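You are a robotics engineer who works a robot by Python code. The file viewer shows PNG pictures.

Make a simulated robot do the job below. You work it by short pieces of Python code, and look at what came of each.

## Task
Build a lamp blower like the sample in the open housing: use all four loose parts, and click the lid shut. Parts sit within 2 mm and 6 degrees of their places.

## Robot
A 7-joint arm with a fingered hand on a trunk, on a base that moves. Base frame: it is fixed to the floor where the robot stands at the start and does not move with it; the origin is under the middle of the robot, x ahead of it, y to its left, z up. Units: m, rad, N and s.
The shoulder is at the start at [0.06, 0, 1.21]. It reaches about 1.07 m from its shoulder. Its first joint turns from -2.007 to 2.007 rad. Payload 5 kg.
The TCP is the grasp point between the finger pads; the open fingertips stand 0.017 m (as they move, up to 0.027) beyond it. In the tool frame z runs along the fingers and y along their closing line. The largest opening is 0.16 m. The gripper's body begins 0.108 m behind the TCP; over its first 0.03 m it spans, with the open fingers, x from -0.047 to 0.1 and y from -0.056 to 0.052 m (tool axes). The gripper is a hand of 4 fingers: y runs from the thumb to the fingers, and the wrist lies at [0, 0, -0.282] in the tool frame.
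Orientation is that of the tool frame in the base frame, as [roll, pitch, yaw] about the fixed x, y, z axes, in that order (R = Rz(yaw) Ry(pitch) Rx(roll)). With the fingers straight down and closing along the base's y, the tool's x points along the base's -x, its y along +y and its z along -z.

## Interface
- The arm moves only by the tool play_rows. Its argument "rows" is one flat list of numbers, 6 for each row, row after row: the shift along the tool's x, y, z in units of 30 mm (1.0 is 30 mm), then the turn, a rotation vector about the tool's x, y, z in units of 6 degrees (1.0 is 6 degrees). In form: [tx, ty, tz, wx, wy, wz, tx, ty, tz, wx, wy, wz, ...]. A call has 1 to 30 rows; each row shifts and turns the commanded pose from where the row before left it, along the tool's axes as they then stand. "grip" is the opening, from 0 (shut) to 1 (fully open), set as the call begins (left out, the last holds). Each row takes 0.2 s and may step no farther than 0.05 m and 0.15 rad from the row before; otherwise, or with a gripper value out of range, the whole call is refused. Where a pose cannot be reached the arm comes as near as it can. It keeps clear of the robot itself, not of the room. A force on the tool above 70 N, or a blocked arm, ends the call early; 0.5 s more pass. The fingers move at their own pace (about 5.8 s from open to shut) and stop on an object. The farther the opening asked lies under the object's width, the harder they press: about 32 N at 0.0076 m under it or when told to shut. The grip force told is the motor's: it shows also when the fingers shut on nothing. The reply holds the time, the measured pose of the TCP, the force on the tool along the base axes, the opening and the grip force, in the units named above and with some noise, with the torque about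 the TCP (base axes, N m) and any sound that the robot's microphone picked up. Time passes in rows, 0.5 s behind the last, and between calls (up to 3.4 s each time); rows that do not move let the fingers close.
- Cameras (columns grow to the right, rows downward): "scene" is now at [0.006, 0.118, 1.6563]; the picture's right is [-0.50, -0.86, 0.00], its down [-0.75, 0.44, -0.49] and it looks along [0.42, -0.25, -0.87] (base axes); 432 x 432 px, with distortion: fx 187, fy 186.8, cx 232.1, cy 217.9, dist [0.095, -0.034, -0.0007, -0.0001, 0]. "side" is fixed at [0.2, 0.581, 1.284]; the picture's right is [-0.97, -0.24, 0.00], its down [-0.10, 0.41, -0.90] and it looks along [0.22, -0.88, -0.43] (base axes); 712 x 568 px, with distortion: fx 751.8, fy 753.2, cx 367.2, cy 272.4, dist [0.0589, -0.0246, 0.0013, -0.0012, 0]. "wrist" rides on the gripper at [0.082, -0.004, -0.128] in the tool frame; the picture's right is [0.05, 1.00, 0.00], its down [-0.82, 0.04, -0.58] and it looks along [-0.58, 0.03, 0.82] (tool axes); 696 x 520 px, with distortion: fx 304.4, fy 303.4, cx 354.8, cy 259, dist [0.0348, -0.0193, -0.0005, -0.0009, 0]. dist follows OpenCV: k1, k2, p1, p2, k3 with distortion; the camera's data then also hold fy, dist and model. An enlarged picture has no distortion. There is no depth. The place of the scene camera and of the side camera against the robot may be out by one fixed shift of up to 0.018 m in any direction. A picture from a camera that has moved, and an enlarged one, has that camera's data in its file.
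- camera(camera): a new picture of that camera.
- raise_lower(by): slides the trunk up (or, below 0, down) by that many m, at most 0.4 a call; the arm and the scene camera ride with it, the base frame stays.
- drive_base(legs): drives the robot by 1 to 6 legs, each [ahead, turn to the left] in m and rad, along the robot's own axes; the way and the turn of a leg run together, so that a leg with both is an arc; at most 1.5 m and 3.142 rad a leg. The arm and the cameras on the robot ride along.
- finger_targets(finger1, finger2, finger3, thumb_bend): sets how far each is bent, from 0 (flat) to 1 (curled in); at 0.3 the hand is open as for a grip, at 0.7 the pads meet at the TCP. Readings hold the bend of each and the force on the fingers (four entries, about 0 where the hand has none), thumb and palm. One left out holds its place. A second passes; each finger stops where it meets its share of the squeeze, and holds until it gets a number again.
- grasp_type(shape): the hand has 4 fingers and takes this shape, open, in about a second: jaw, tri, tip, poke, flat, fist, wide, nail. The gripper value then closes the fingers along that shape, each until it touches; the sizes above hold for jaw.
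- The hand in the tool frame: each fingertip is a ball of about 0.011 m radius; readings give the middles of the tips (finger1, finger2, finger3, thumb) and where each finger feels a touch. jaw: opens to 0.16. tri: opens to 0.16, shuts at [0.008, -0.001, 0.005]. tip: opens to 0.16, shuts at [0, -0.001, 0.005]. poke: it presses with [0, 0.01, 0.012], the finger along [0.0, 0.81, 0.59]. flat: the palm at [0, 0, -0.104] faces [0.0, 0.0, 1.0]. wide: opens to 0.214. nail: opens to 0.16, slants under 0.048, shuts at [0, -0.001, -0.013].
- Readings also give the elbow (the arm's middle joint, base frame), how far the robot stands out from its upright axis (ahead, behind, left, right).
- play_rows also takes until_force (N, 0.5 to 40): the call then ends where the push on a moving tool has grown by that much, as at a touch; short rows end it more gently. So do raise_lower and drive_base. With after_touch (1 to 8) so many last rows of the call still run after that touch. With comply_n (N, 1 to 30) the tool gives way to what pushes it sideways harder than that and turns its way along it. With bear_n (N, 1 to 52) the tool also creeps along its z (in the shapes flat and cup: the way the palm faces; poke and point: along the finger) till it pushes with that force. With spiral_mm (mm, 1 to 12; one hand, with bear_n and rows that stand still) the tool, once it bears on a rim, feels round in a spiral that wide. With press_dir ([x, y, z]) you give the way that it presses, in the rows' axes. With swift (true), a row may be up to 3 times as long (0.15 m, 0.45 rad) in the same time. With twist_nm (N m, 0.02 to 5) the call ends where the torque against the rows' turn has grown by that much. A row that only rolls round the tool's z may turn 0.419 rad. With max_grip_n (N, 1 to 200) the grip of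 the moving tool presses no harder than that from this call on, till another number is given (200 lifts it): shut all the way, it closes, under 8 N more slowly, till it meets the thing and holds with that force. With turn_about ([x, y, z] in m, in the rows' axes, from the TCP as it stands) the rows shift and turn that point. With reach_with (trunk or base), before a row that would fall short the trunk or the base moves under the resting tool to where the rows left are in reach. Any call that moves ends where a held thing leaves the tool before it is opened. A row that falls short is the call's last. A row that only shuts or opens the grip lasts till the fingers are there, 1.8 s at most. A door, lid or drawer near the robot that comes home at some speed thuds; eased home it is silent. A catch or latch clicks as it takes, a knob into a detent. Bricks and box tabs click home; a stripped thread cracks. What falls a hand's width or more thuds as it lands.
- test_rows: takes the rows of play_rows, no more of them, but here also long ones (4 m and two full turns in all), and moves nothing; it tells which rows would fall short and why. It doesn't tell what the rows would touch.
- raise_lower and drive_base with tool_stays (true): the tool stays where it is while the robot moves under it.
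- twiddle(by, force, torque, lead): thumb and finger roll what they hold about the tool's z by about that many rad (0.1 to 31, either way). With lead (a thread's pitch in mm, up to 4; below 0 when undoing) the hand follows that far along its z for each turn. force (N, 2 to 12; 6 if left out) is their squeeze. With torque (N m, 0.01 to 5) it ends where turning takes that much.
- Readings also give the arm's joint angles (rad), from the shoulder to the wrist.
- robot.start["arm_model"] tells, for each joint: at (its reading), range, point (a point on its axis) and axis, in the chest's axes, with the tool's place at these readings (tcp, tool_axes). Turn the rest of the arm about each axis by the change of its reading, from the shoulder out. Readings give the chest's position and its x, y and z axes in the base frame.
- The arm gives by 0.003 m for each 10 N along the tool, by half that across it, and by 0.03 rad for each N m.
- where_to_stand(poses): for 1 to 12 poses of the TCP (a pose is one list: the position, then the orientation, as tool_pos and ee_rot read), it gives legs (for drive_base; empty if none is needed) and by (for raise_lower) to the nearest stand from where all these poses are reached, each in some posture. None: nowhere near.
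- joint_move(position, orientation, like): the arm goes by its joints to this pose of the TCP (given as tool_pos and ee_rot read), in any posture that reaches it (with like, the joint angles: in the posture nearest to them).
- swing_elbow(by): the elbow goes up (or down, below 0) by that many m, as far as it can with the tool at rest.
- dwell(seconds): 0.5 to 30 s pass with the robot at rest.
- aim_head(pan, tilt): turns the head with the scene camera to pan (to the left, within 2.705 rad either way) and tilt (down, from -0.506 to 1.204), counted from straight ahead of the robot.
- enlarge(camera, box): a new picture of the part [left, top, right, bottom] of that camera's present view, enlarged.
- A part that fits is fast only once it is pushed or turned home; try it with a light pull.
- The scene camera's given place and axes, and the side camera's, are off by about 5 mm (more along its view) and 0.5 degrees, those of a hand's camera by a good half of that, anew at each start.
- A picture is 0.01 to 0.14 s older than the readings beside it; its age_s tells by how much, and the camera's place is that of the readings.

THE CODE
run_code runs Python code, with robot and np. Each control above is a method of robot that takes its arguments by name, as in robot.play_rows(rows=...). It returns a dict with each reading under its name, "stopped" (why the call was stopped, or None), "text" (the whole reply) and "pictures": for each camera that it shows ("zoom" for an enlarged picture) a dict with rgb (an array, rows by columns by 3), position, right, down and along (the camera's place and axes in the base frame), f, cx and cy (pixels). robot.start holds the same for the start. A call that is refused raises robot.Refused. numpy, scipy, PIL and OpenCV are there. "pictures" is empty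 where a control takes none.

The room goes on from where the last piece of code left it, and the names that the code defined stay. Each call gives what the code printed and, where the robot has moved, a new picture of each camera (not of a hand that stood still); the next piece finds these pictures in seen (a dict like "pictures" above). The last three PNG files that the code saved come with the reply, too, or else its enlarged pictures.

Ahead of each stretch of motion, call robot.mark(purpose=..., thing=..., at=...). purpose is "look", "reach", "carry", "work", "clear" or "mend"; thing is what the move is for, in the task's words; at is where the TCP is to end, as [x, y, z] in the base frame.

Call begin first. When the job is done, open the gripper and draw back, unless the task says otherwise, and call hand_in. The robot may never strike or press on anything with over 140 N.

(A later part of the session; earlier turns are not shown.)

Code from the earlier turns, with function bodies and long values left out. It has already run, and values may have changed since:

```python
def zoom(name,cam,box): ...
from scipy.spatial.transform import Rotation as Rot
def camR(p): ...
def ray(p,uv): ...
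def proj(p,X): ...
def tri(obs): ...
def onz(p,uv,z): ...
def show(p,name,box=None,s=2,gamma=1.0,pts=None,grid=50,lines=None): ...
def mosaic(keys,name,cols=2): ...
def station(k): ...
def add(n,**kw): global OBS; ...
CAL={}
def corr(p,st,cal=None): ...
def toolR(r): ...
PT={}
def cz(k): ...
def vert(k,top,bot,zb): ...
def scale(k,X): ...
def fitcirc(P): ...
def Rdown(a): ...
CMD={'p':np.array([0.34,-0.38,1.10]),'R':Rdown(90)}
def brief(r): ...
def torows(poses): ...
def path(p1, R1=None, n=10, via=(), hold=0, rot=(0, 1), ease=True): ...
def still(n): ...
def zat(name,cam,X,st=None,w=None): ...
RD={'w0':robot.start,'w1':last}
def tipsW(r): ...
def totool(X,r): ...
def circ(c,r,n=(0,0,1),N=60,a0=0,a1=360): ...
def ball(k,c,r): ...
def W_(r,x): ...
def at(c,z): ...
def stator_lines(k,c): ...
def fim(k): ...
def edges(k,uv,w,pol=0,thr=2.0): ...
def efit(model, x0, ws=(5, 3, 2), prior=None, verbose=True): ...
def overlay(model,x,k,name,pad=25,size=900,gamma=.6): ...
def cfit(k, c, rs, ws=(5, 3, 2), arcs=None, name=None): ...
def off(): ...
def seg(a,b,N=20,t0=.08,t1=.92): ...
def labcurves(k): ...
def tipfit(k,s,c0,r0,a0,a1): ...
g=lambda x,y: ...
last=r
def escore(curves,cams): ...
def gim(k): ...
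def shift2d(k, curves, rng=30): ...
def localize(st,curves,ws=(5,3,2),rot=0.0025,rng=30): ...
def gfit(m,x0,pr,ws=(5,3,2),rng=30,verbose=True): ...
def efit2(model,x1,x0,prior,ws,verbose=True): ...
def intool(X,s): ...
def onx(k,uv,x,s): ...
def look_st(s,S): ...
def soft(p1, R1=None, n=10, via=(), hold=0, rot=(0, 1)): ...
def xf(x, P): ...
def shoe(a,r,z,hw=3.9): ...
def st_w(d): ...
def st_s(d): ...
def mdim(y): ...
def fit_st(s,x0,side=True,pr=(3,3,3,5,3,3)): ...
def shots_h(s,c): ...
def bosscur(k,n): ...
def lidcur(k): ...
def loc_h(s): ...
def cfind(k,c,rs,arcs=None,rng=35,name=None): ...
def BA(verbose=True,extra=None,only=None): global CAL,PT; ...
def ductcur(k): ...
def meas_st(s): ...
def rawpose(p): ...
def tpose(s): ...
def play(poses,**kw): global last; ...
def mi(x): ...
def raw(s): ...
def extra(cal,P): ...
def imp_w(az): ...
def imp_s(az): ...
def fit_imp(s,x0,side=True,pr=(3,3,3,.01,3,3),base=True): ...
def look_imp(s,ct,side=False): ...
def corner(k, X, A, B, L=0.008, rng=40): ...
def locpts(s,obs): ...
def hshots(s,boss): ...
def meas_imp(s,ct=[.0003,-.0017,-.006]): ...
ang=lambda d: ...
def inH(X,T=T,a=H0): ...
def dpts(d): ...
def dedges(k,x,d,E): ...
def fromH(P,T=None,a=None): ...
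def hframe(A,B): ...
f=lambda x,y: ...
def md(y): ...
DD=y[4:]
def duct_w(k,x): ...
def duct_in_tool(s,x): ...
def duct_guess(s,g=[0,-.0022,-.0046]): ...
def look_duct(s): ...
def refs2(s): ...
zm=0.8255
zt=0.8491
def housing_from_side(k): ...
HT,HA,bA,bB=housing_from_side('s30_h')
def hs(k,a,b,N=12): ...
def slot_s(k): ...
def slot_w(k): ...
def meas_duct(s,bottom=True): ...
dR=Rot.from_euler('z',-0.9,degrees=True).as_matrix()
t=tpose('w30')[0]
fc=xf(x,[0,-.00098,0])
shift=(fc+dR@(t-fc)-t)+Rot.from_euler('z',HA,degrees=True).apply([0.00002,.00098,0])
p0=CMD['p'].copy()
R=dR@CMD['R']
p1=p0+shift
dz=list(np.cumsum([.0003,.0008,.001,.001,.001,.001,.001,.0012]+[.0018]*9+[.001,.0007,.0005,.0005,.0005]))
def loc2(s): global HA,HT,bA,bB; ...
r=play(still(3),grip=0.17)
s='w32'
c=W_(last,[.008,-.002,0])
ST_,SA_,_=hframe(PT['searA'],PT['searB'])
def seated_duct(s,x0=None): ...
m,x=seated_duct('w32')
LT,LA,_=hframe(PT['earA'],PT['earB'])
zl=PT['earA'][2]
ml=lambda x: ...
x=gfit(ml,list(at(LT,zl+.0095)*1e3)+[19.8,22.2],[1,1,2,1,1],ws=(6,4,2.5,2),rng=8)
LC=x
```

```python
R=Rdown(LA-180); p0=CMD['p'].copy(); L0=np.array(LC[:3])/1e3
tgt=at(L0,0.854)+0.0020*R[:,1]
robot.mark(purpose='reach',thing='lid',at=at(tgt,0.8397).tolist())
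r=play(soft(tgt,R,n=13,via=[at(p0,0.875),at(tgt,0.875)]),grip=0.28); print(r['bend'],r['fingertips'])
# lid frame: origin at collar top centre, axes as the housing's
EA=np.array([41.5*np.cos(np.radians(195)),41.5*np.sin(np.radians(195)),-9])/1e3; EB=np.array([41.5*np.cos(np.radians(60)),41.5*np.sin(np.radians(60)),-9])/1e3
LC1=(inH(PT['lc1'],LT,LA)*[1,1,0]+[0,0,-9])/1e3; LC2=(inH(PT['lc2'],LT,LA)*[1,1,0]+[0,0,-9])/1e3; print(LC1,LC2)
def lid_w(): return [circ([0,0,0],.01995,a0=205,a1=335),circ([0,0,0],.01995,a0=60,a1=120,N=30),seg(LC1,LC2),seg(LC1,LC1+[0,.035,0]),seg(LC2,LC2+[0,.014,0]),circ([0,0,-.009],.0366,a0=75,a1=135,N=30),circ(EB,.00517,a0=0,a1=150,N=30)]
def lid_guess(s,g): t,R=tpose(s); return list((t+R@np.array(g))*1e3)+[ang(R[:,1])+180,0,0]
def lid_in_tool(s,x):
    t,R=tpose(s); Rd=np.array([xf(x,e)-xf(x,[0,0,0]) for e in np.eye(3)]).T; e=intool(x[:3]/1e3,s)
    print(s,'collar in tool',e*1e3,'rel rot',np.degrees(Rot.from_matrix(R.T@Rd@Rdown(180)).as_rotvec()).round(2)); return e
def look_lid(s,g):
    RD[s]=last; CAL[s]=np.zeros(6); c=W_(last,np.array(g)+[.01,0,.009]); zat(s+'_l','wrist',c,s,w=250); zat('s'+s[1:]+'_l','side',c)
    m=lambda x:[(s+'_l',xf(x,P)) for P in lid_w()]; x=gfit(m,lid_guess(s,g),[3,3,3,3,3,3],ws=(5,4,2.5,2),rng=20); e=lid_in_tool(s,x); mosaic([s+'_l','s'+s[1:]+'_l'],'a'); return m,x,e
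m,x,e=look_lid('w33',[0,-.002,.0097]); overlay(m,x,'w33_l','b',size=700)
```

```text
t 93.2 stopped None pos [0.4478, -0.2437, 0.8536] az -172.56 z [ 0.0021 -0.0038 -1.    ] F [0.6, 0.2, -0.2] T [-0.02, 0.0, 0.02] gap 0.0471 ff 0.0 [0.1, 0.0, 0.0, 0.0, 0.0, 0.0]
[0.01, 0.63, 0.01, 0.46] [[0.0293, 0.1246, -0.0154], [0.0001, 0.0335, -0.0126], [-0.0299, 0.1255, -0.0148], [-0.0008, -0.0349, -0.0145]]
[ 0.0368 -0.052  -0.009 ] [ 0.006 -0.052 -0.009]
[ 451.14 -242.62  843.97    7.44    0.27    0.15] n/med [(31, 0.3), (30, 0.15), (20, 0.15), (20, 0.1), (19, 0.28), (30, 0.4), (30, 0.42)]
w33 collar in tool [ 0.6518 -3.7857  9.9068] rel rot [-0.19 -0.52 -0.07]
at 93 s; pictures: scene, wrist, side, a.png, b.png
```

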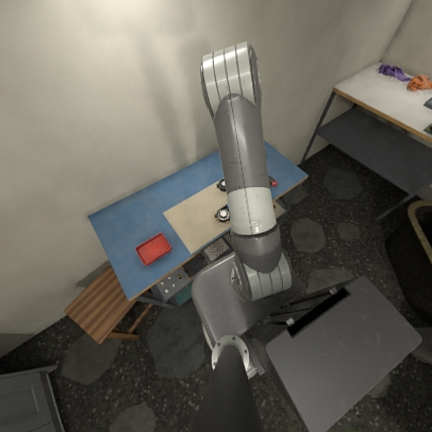

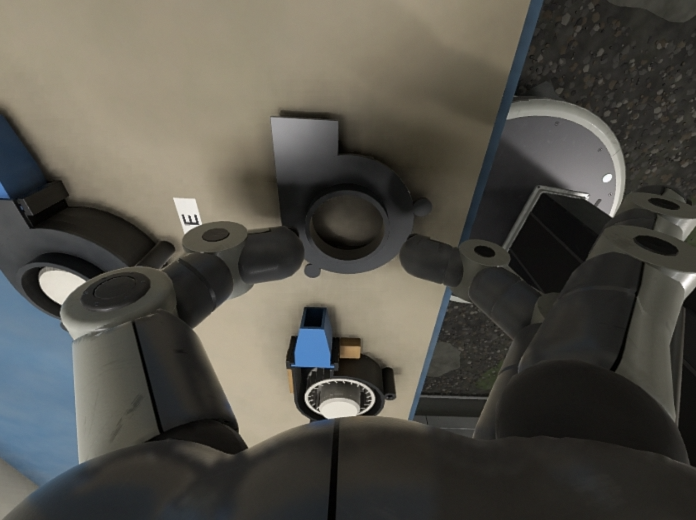

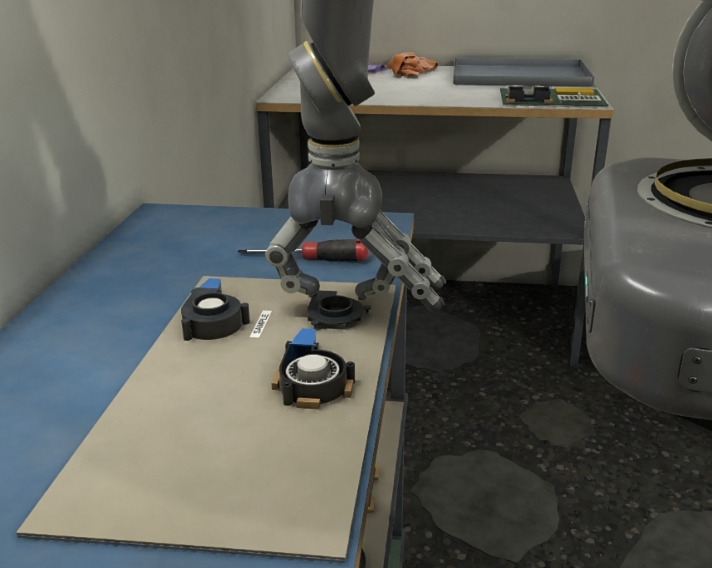

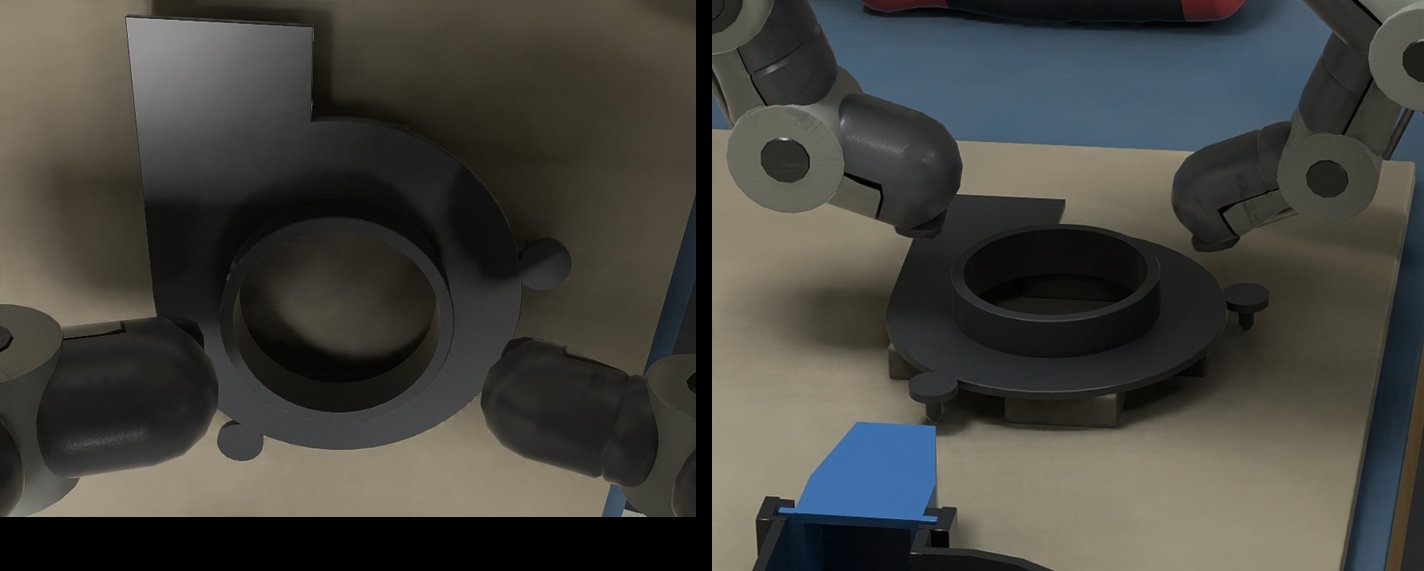

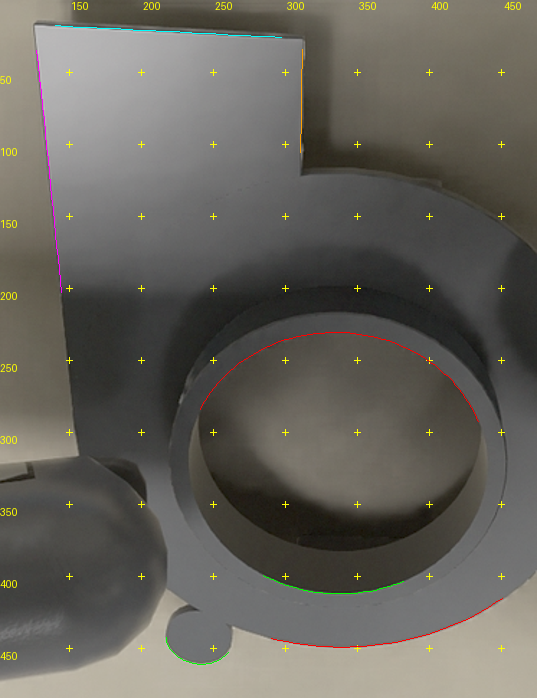

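```python
R=CMD['R']; p0=CMD['p'].copy(); tgt=p0+0.0007*R[:,0]-0.002*R[:,1]-np.array([0,0,.0148])
robot.mark(purpose='reach',thing='lid',at=tgt.tolist())
r=play(soft(tgt,n=7,via=[at(tgt,p0[2]-.003)]),until_force=4); print(r['fingertips'])
m,x,e=look_lid('w34',[0,-.0018,-.0049])
if abs(e[0])<.001 and abs(e[1]+.0018)<.0015 and abs(e[2]+.005)<.0008:
    r=play(still(8),grip=0.0,max_grip_n=16); print(r['bend'],r['fingertips'],r.get('touch'))
    m,x,e=look_lid('w35',[0,-.0018,-.004])
```

```text
t 94.8 stopped None pos [0.4503, -0.2437, 0.8404] az -172.56 z [ 0.0024 -0.0057 -1.    ] F [-0.4, 0.1, -0.9] T [0.01, 0.01, 0.02] gap 0.0471 ff 0.0 [0.1, 0.0, 0.1, 0.1, 0.0, 0.0]
[[0.0293, 0.1246, -0.0154], [0.0001, 0.0335, -0.0126], [-0.0299, 0.1255, -0.0148], [-0.0008, -0.0349, -0.0145]]
[ 451.73 -242.84  844.88    7.37    0.19    0.13] n/med [(49, 0.17), (30, 0.14), (20, 0.17), (20, 0.24), (20, 0.79), (30, 0.35), (30, 0.35)]
w34 collar in tool [-0.9355 -1.9019 -5.1875] rel rot [-0.14 -0.49 -0.03]
t 97.2 stopped None pos [0.4505, -0.2441, 0.8403] az -172.56 z [ 0.0024 -0.0057 -1.    ] F [-0.5, 0.5, 2.3] T [0.0, 0.03, 0.02] gap 0.0359 ff 5.2 [0.1, 3.9, 0.0, 0.0, 4.1, 0.1]
[0.1, 0.67, 0.11, 0.5] [[0.03, 0.1147, -0.0067], [-0.0008, 0.0272, -0.0121], [-0.0294, 0.1132, -0.0068], [0.0002, -0.032, -0.0136]] [None, [0.0003, 0.0212, -0.0049], None, [-0.0002, -0.0246, -0.004]]
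[ 451.35 -242.13  844.83    7.27    0.21    0.15] n/med [(41, 0.13), (30, 0.11), (20, 0.19), (20, 0.08), (20, 1.07), (30, 0.39), (30, 0.4)]
w35 collar in tool [-0.9556 -2.1424 -4.2764] rel rot [-0.16 -0.53  0.03]
at 97 s; pictures: scene, wrist, side, a.png
```

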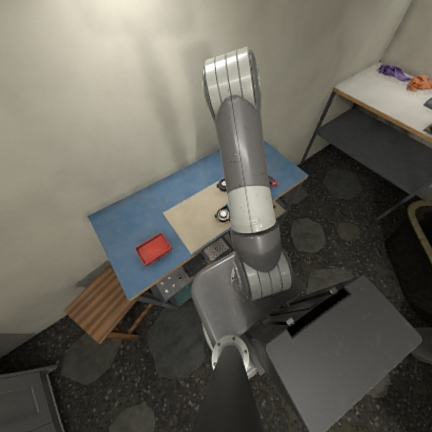

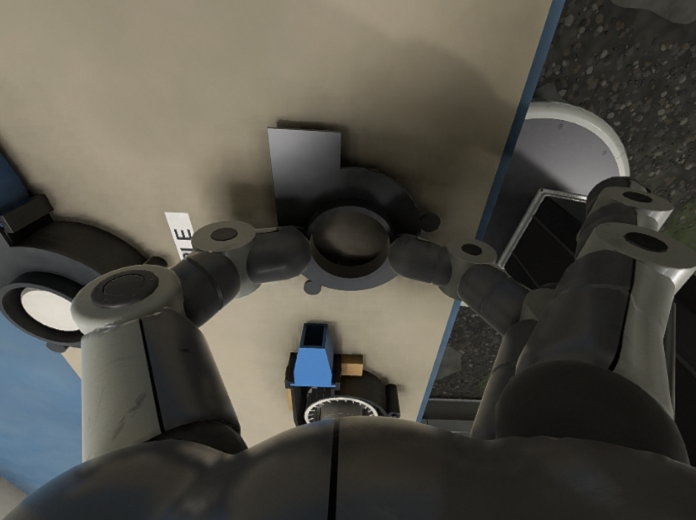

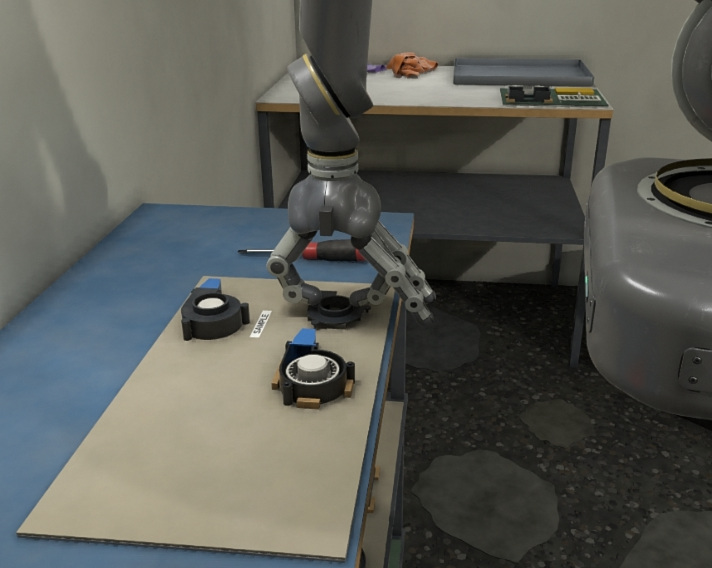

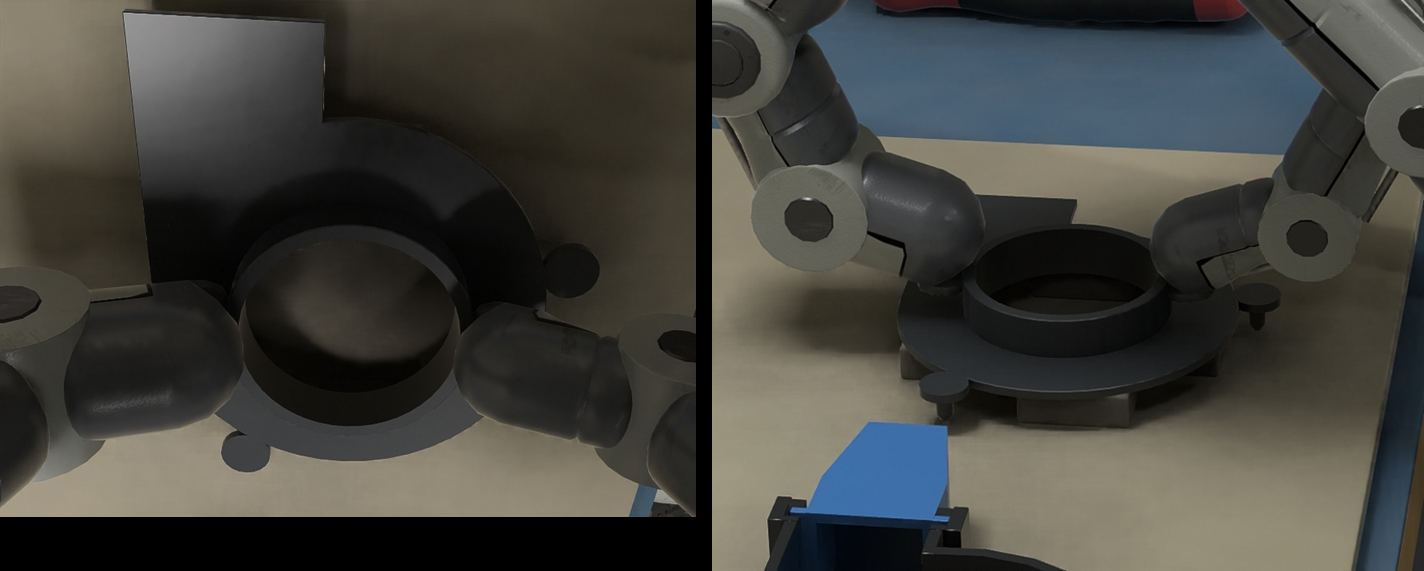

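```python
p0=CMD['p'].copy(); R=CMD['R']
robot.mark(purpose='carry',thing='lid',at=[0.4285,-0.0845,0.856])
r=play([(p0+[0,0,d],R) for d in [.0005,.0012,.002,.004,.008,.012,.014]]); print(r['bend'],r['fingertips'],r.get('touch'))
m,x,e=look_lid('w36',[-.001,-.002,-.0037]); overlay(m,x,'w36_l','b',size=600)
```

```text
t 99.1 stopped None pos [0.4515, -0.2447, 0.8527] az -172.56 z [ 0.0024 -0.0057 -1.    ] F [-1.0, 0.0, 0.4] T [-0.03, -0.04, 0.0] gap 0.0338 ff 14.8 [0.0, 10.9, 0.0, 0.1, 10.9, 0.0]
[0.2, 0.66, 0.2, 0.5] [[0.0297, 0.1029, 0.0005], [-0.0003, 0.0276, -0.0107], [-0.0299, 0.1043, 0.0001], [0.0004, -0.0311, -0.015]] [None, [-0.0014, 0.0217, -0.0004], None, [-0.0013, -0.0228, -0.0011]]
[ 449.01 -242.68  856.82    7.35    0.57   -2.22] n/med [(52, 0.11), (30, 0.14), (20, 0.18), (20, 0.23), (20, 0.18), (30, 0.41), (30, 0.32)]
w36 collar in tool [-0.8989 -1.1357 -3.2837] rel rot [ 2.27 -0.6   0.  ]
at 99 s; pictures: scene, wrist, side, a.png, b.png
```

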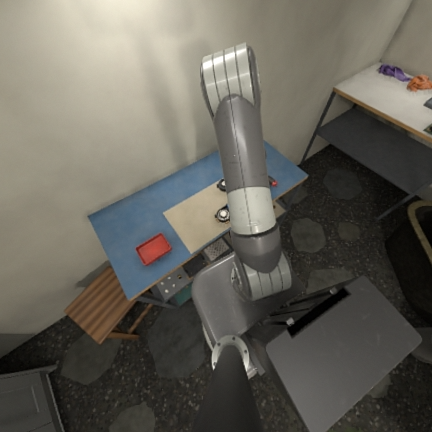

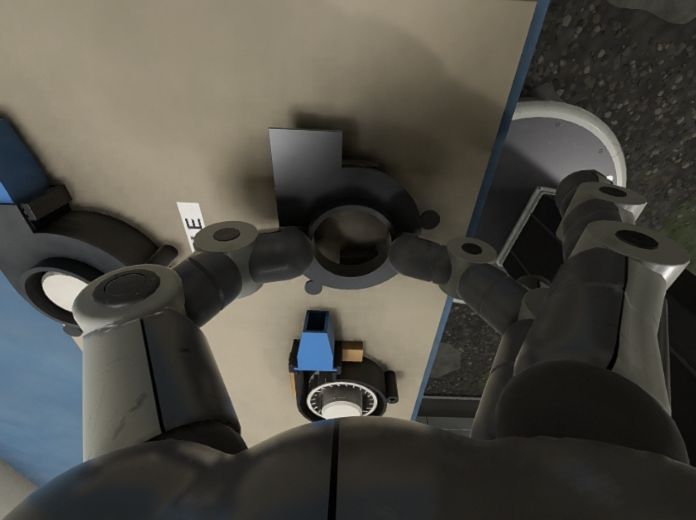

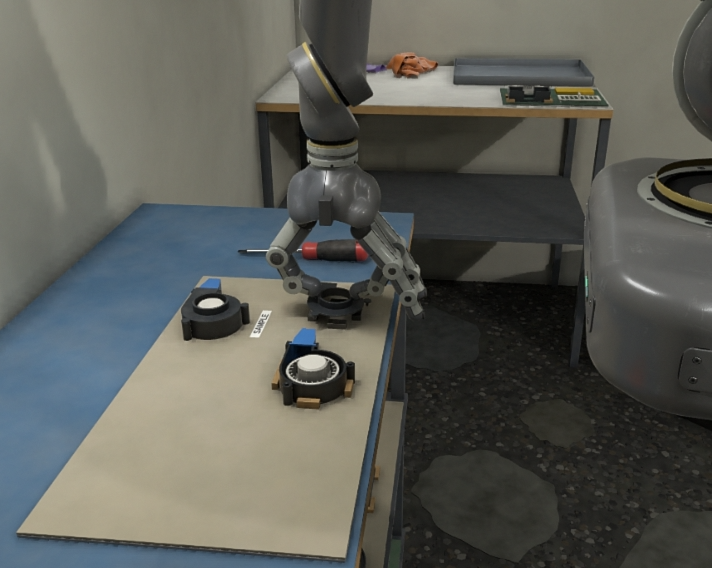

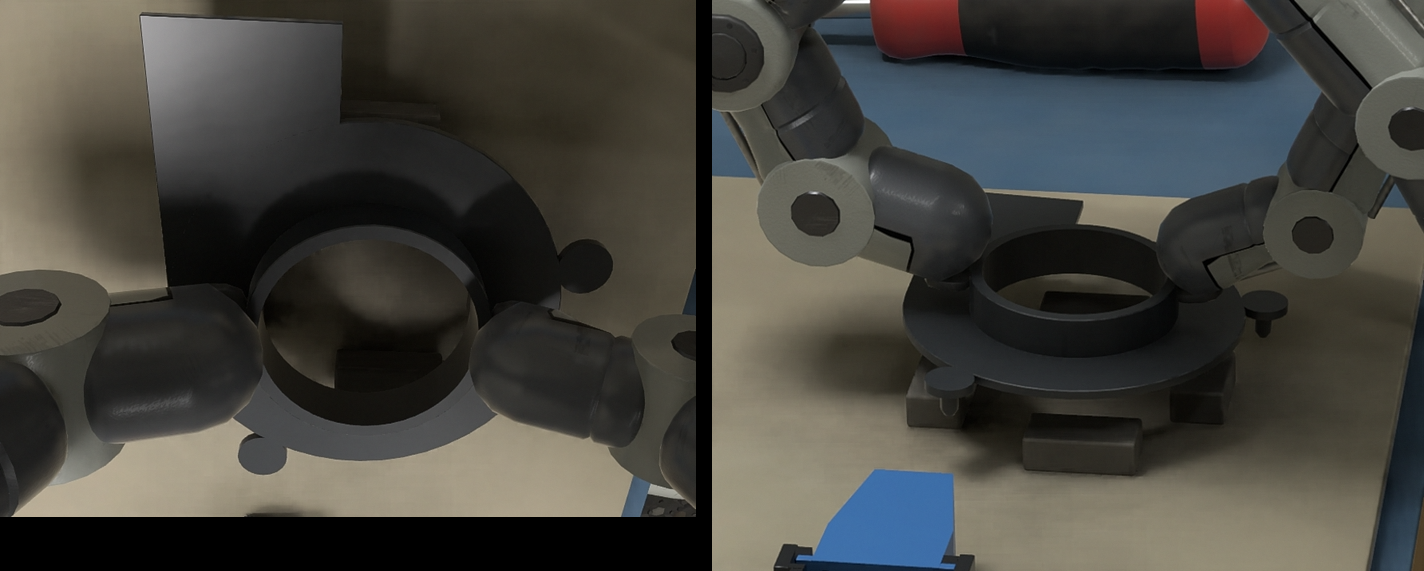

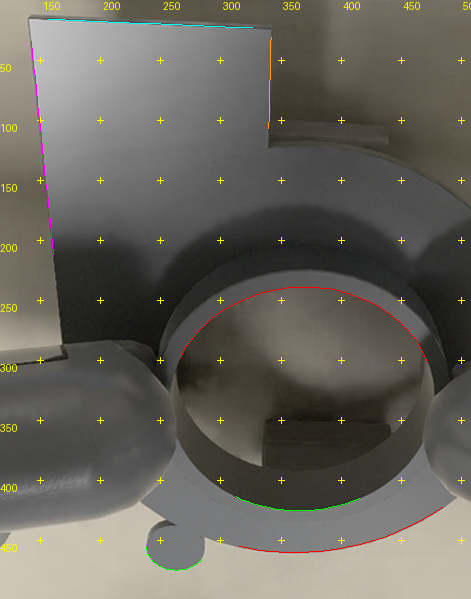

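```python
p0=CMD['p'].copy()
R=Rot.from_euler('z',HA-7.35,degrees=True).as_matrix()@Rot.from_rotvec(np.radians([-0.35,2.35,0])).as_matrix()@CMD['R']
tgt=at(HT,0.8701)-R@np.array([-.0009,-.0011,-.0033])-np.array([-.0003,.0003,0])
robot.mark(purpose='carry',thing='lid',at=at(tgt,0.8568).tolist())
r=play(soft(tgt,R,n=17,via=[at(p0,0.90),at(tgt,0.91)],rot=(0,.8))); print(r['bend'],r['fingertips'],r.get('touch'))
s='w37'; m,x,e=look_lid(s,[-.001,-.001,-.0033])
zat(s+'_lab','wrist',PT['lab3'],s); zat(s+'_sB','wrist',PT['searB'],s); zat(s+'_d','wrist',fromH([21,-80,22],HT,HA),s); zat('s37_h','side',at(HT,.852))
mosaic([s+'_l','s37_h',s+'_lab',s+'_d'],'a')
```

```text
t 102.7 stopped None pos [0.4307, -0.0861, 0.867] az -173.15 z [-0.0435 -0.0113 -0.999 ] F [0.1, 0.1, 0.8] T [0.02, 0.02, -0.02] gap 0.0334 ff 16.2 [0.0, 15.3, 0.0, 0.0, 13.4, 0.0]
[0.27, 0.66, 0.27, 0.5] [[0.0303, 0.0947, 0.0039], [-0.0003, 0.0276, -0.0107], [-0.0305, 0.0952, 0.0045], [0.0004, -0.0311, -0.015]] [None, [-0.0011, 0.0211, -0.0008], None, [-0.0012, -0.0229, -0.0021]]
[429.77 -84.03 869.29   6.7    0.28   0.54] n/med [(48, 0.16), (30, 0.14), (20, 0.12), (20, 1.62), (20, 0.11), (30, 0.33), (30, 0.25)]
w37 collar in tool [-0.919  -1.1487 -3.2997] rel rot [ 2.08 -0.63  0.1 ]
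at 103 s; pictures: scene, wrist, side, a.png
```

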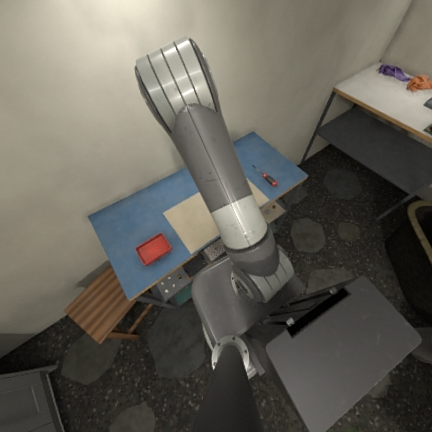

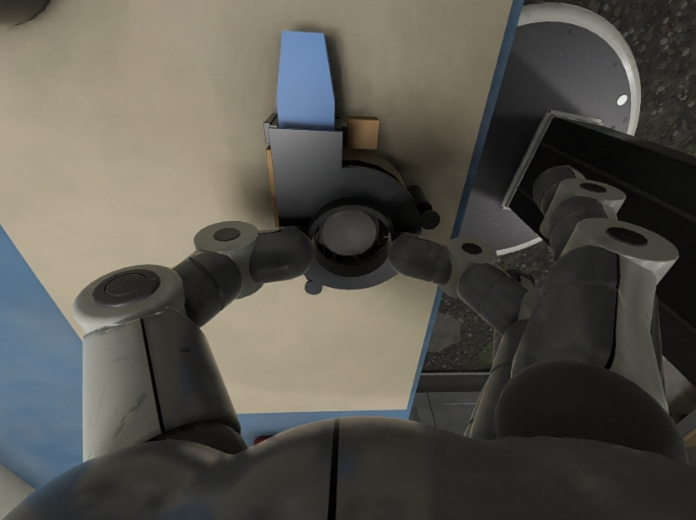

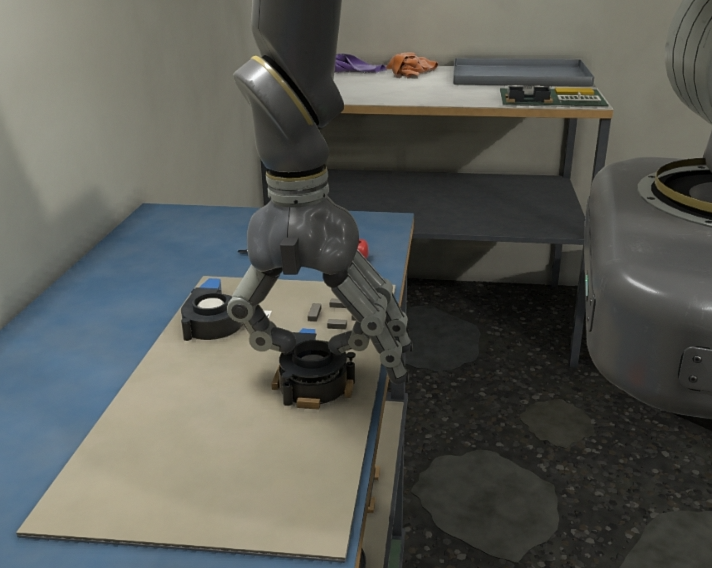

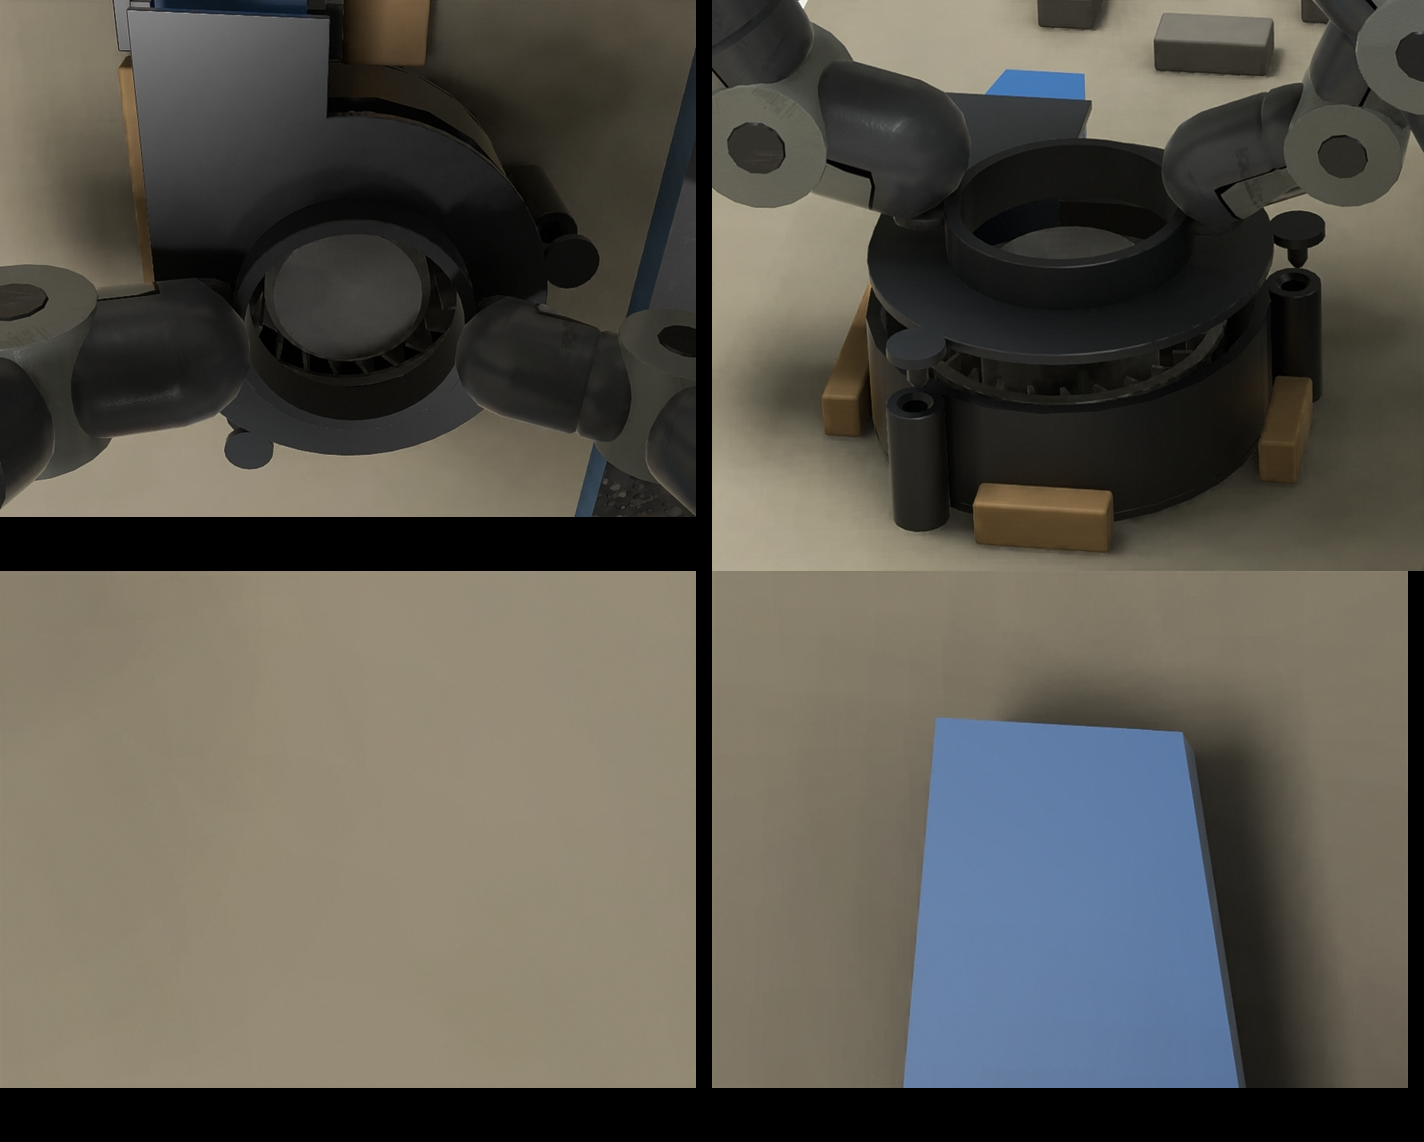

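```python
s='w37'
XD=[457.33,-127.3,849.1,6.92,2.19,0.28]
def loc3(s):
    C=dedges(s+'_d',XD,DD,'npnm kpnp kmnm')+[(s+'_l',circ(at(HT,.8562),.01446))]
    localize(s,C,rng=40)
def lid_s(): return [circ(EA,.00517,a0=60,a1=300),circ(EB,.00517,a0=-30,a1=170),circ([0,0,0],.01995,a0=50,a1=140),circ([0,0,0],.01995,a0=240,a1=320),circ([0,0,-.009],.0366,a0=80,a1=170),seg(LC1,LC2,t0=.35)]
def meas_lid(s,g=[-.0009,-.0011,-.0033]):
    ks='s'+s[1:]+'_h'
    m=lambda x:[(s+'_l',xf(x,P)) for P in lid_w()]+[(ks,xf(x,P)) for P in lid_s()]
    x=gfit(m,lid_guess(s,g),[3,3,3,3,3,3],ws=(6,4,2.5,2),rng=15); lid_in_tool(s,x)
    for n,E,b in [('A',EA,bA),('B',EB,bB)]: print('pin tip',n,(xf(x,E-[0,0,.009])-b)*1e3,'ear gap',(xf(x,E)[2]-zt)*1e3-2.1)
    print('outlet gap',(xf(x,[LC1,LC2])[:,2]-zt)*1e3-2.1)
    overlay(m,x,ks,'a',pad=70,size=1100,gamma=.5); return x
HT,HA,bA,bB=housing_from_side('s37_h')
loc3(s); x=meas_lid(s)
```

```text
[392.   -99.29   4.99   3.15] n/med [(53, 0.29), (55, 0.26)]
[446.86 -45.58   4.93   3.23] n/med [(47, 0.18), (58, 0.08)]
housing [430.5692 -83.8577 825.5   ] 6.87 41.55
[ 0.33 -0.09 -0.43 -0.38 -0.52  1.59] n/med [(20, 0.16), (19, 1.85), (18, 0.06), (48, 0.82)]
[430.12 -84.74 869.83   6.77   0.     0.21] n/med [(45, 0.45), (30, 0.44), (4, 0.96), (20, 0.15), (20, 0.31), (30, 0.27), (30, 0.55), (58, 0.33), (56, 0.13), (59, 0.21), (60, 0.14), (43, 0.26), (20, 0.55)]
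w37 collar in tool [-0.2882 -1.0477 -4.2601] rel rot [ 2.35 -0.35  0.13]
pin tip A [-0.5019 -0.7995  2.8698] ear gap 9.76974401939911
pin tip B [-0.4716 -0.9581  2.6729] ear gap 9.572884643000426
outlet gap [9.4727 9.5837]
at 103 s; pictures: a.png
```

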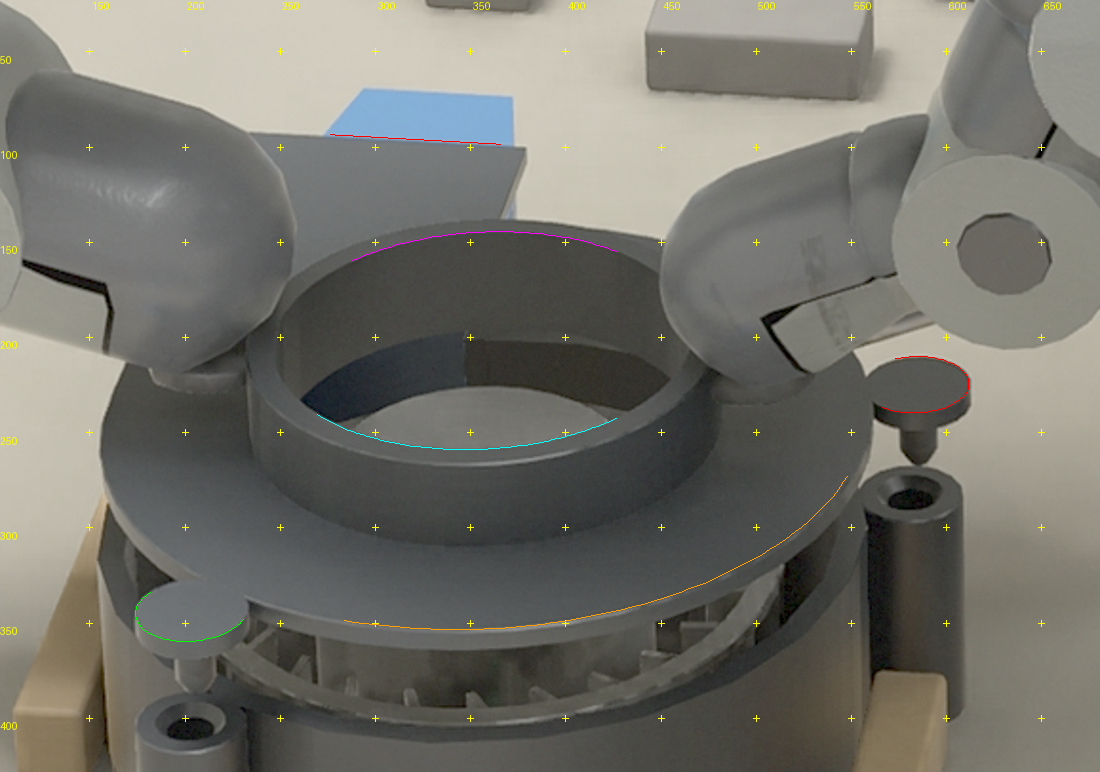

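```python
p0=CMD['p'].copy(); R=CMD['R']; p1=p0+np.array([.0005,.0007,0])
dz=list(np.cumsum([.0003,.0008]+[.001]*7+[.0006]*5))
robot.mark(purpose='carry',thing='lid',at=(p1-[0,0,.0096]).tolist())
r=play([(p1-[0,0,d],R) for d in dz],until_force=6); print(r['text']); print('went',p0[2]-CMD['p'][2])
def lidshots(s):
    RD[s]=last; CAL[s]=np.zeros(6); c=W_(last,[.009,-.001,.006]); zat(s+'_l','wrist',c,s,w=260); zat(s+'_d','wrist',fromH([21,-80,22],HT,HA),s); zat('s'+s[1:]+'_h','side',at(HT,.852))
s='w38'; lidshots(s); loc3(s); x=meas_lid(s)
```

```text
t 105.9 stopped stopped in row 14: the force on the tool changed by as much as was asked; the commanded pose now lies on the row's line, as far along as the tool got pos [0.4308, -0.0862, 0.859] az -173.15 z [-0.0435 -0.0113 -0.999 ] F [-1.1, 0.0, 3.1] T [-0.03, -0.01, -0.02] gap 0.0336 ff 15.5 [0.0, 17.1, 0.0, 0.0, 15.4, 0.0]
t: 105.9
tool_pos: [0.4308, -0.0862, 0.859]
ee_rot: [3.097, -0.006, -1.451]
contact_force: [-1.1, 0.0, 3.1]
ft_torque: [-0.03, -0.01, -0.02]
finger_gap: 0.0336
finger_force: 15.5
shape: nail
bend: [0.27, 0.66, 0.27, 0.5]
finger forces: [0.0, 17.1, 0.0, 0.0, 15.4, 0.0]
fingertips: [[0.0303, 0.0947, 0.0039], [-0.0003, 0.0276, -0.0107], [-0.0305, 0.0952, 0.0045], [0.0004, -0.0311, -0.015]]
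touch: [-, [-0.0002, 0.0221, -0.0011], -, [-0.0008, -0.0225, -0.0025]]
joint angles: [-0.162, 0.639, -0.403, 2.281, 0.536, 0.429, 2.126]
elbow: [0.3181, 0.0257, 1.4989]
joints allow a turn about the tool's z of: [1.745, -6.283]
trunk travel left (down, up): [-0.819, 0.171]
robot x, y, heading: [0.0004, -0.0017, 0.002]
stands out: [0.527, 0.302, 0.345, 0.345]
chest position: [0.0006, -0.0002, 1.2104]
chest axes: [[1.0, 0.0, 0.0], [0.0, 1.0, 0.0], [0.0, 0.0, 1.0]]
head pan, tilt: [-0.527, 1.059]
stopped in row 14: the force on the tool changed by as much as was asked; the commanded pose now lies on the row's line, as far along as the tool got
went 0.007849193119186415
[ 1.11 -0.42 -0.74 -0.4  -0.82  4.46] n/med [(20, 0.1), (17, 0.4), (16, 0.11), (59, 0.66)]
[430.58 -83.48 861.26   7.    -0.04  -0.13] n/med [(59, 0.13), (30, 0.36), (20, 0.91), (20, 0.76), (20, 0.17), (30, 0.33), (30, 0.44), (57, 0.37), (55, 0.18), (57, 0.11), (60, 0.17), (35, 0.21), (20, 0.26)]
w38 collar in tool [-0.7053 -0.9703 -3.7761] rel rot [ 2.51 -0.36  0.15]
pin tip A [ 0.1343  0.2906 -5.9155] ear gap 0.9845228115979894
pin tip B [-0.0562  0.3579 -5.8286] ear gap 1.0714112787493142
outlet gap [1.1985 1.1299]
at 106 s; pictures: scene, wrist, side, a.png
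```

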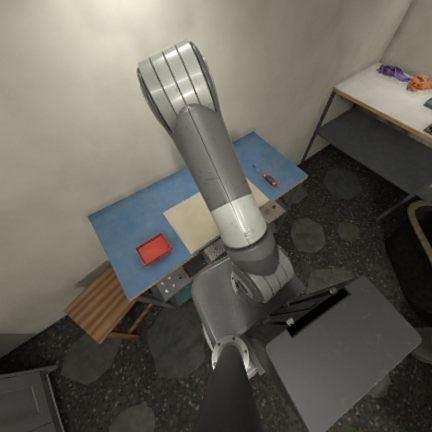

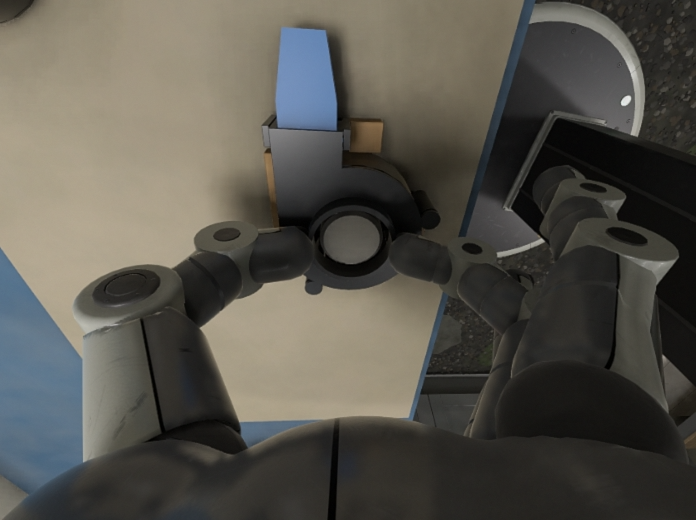

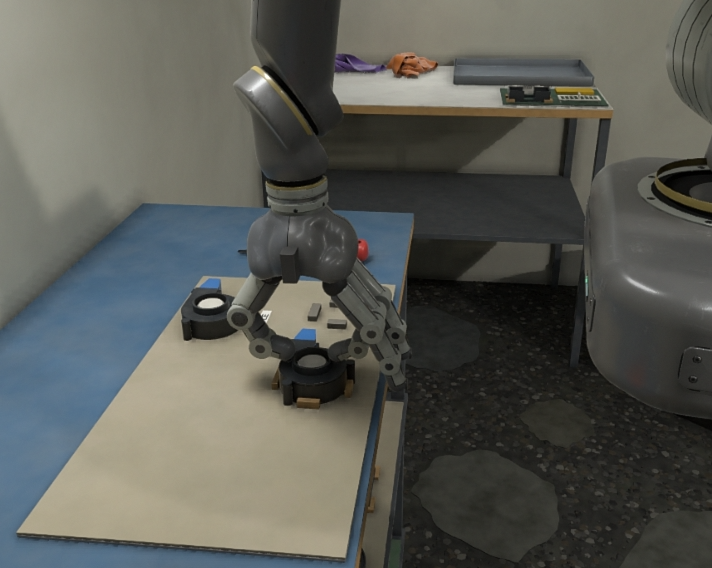

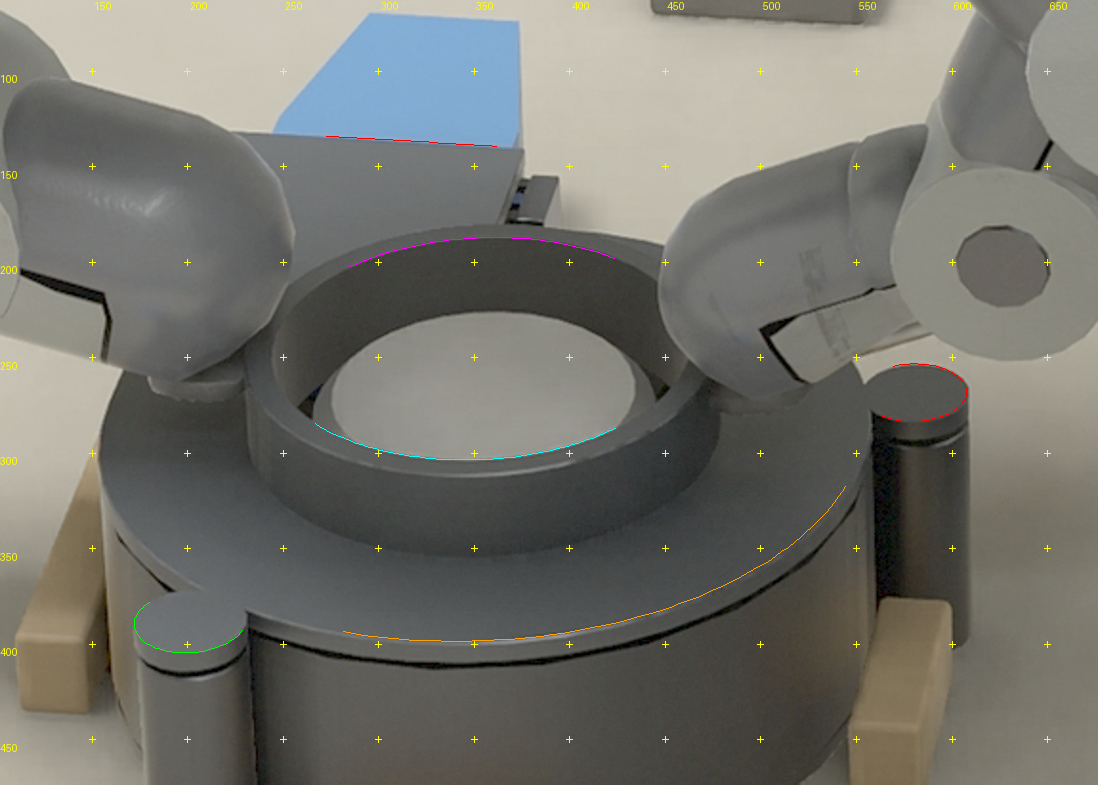

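```python
p0=CMD['p'].copy(); R=CMD['R']; PZ=p0.copy()
robot.mark(purpose='work',thing='lid',at=(p0-[0,0,.002]).tolist())
r=play([(p0-[0,0,.0008*i],R) for i in range(1,16)],until_force=20); print(r['text']); print('went',p0[2]-CMD['p'][2])
s='w39'; lidshots(s); loc3(s); x=meas_lid(s,[-.0009,-.0011,-.0045])
```

```text
t 109.0 stopped stopped in row 13: the force on the tool changed by as much as was asked; the commanded pose now lies on the row's line, as far along as the tool got pos [0.4303, -0.0845, 0.8575] az -173.26 z [-0.0346 -0.0101 -0.9993] F [-0.2, -0.7, 3.4] T [-0.03, -0.01, 0.0] gap 0.0348 ff 16.2 [0.0, 16.7, 0.1, 0.0, 15.1, 0.0]
>> heard: snap
t: 109.0
tool_pos: [0.4303, -0.0845, 0.8575]
ee_rot: [3.106, -0.006, -1.453]
contact_force: [-0.2, -0.7, 3.4]
ft_torque: [-0.03, -0.01, 0.0]
finger_gap: 0.0348
finger_force: 16.2
shape: nail
bend: [0.27, 0.66, 0.27, 0.5]
finger forces: [0.0, 16.7, 0.1, 0.0, 15.1, 0.0]
fingertips: [[0.0303, 0.0947, 0.0039], [-0.0008, 0.0281, -0.0118], [-0.0305, 0.0952, 0.0045], [0.0004, -0.0311, -0.015]]
touch: [-, [-0.0012, 0.0213, -0.0022], -, [-0.0015, -0.0216, -0.0037]]
joint angles: [-0.152, 0.641, -0.394, 2.283, 0.552, 0.417, 2.117]
elbow: [0.3205, 0.0245, 1.4975]
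joints allow a turn about the tool's z of: [1.571, -6.283]
trunk travel left (down, up): [-0.819, 0.171]
robot x, y, heading: [0.0004, -0.0017, 0.002]
stands out: [0.527, 0.302, 0.345, 0.345]
chest position: [0.0005, -0.0001, 1.2103]
chest axes: [[1.0, 0.0001, 0.0], [-0.0001, 1.0, -0.0001], [0.0, 0.0001, 1.0]]
head pan, tilt: [-0.527, 1.059]
heard: snap
stopped in row 13: the force on the tool changed by as much as was asked; the commanded pose now lies on the row's line, as far along as the tool got
went 0.0015000000114139267
[ 1.04 -0.41 -1.29 -0.15 -0.38  2.98] n/med [(20, 0.15), (17, 0.13), (16, 0.13), (59, 2.11)]
[430.86 -83.66 860.3    6.83  -0.03  -0.08] n/med [(60, 0.15), (30, 0.05), (20, 0.17), (20, 0.8), (20, 0.2), (30, 0.81), (30, 0.17), (57, 0.33), (58, 0.06), (58, 0.15), (60, 0.2), (39, 0.32), (20, 0.13)]
w39 collar in tool [-0.8685 -0.9254 -3.9889] rel rot [ 2.29 -0.3   0.09]
pin tip A [ 0.3539  0.2273 -6.8456] ear gap 0.0543560355917756
pin tip B [ 0.3245  0.1301 -6.7968] ear gap 0.10318825431453638
outlet gap [0.1788 0.1393]
at 109 s; pictures: scene, wrist, side, a.png
```

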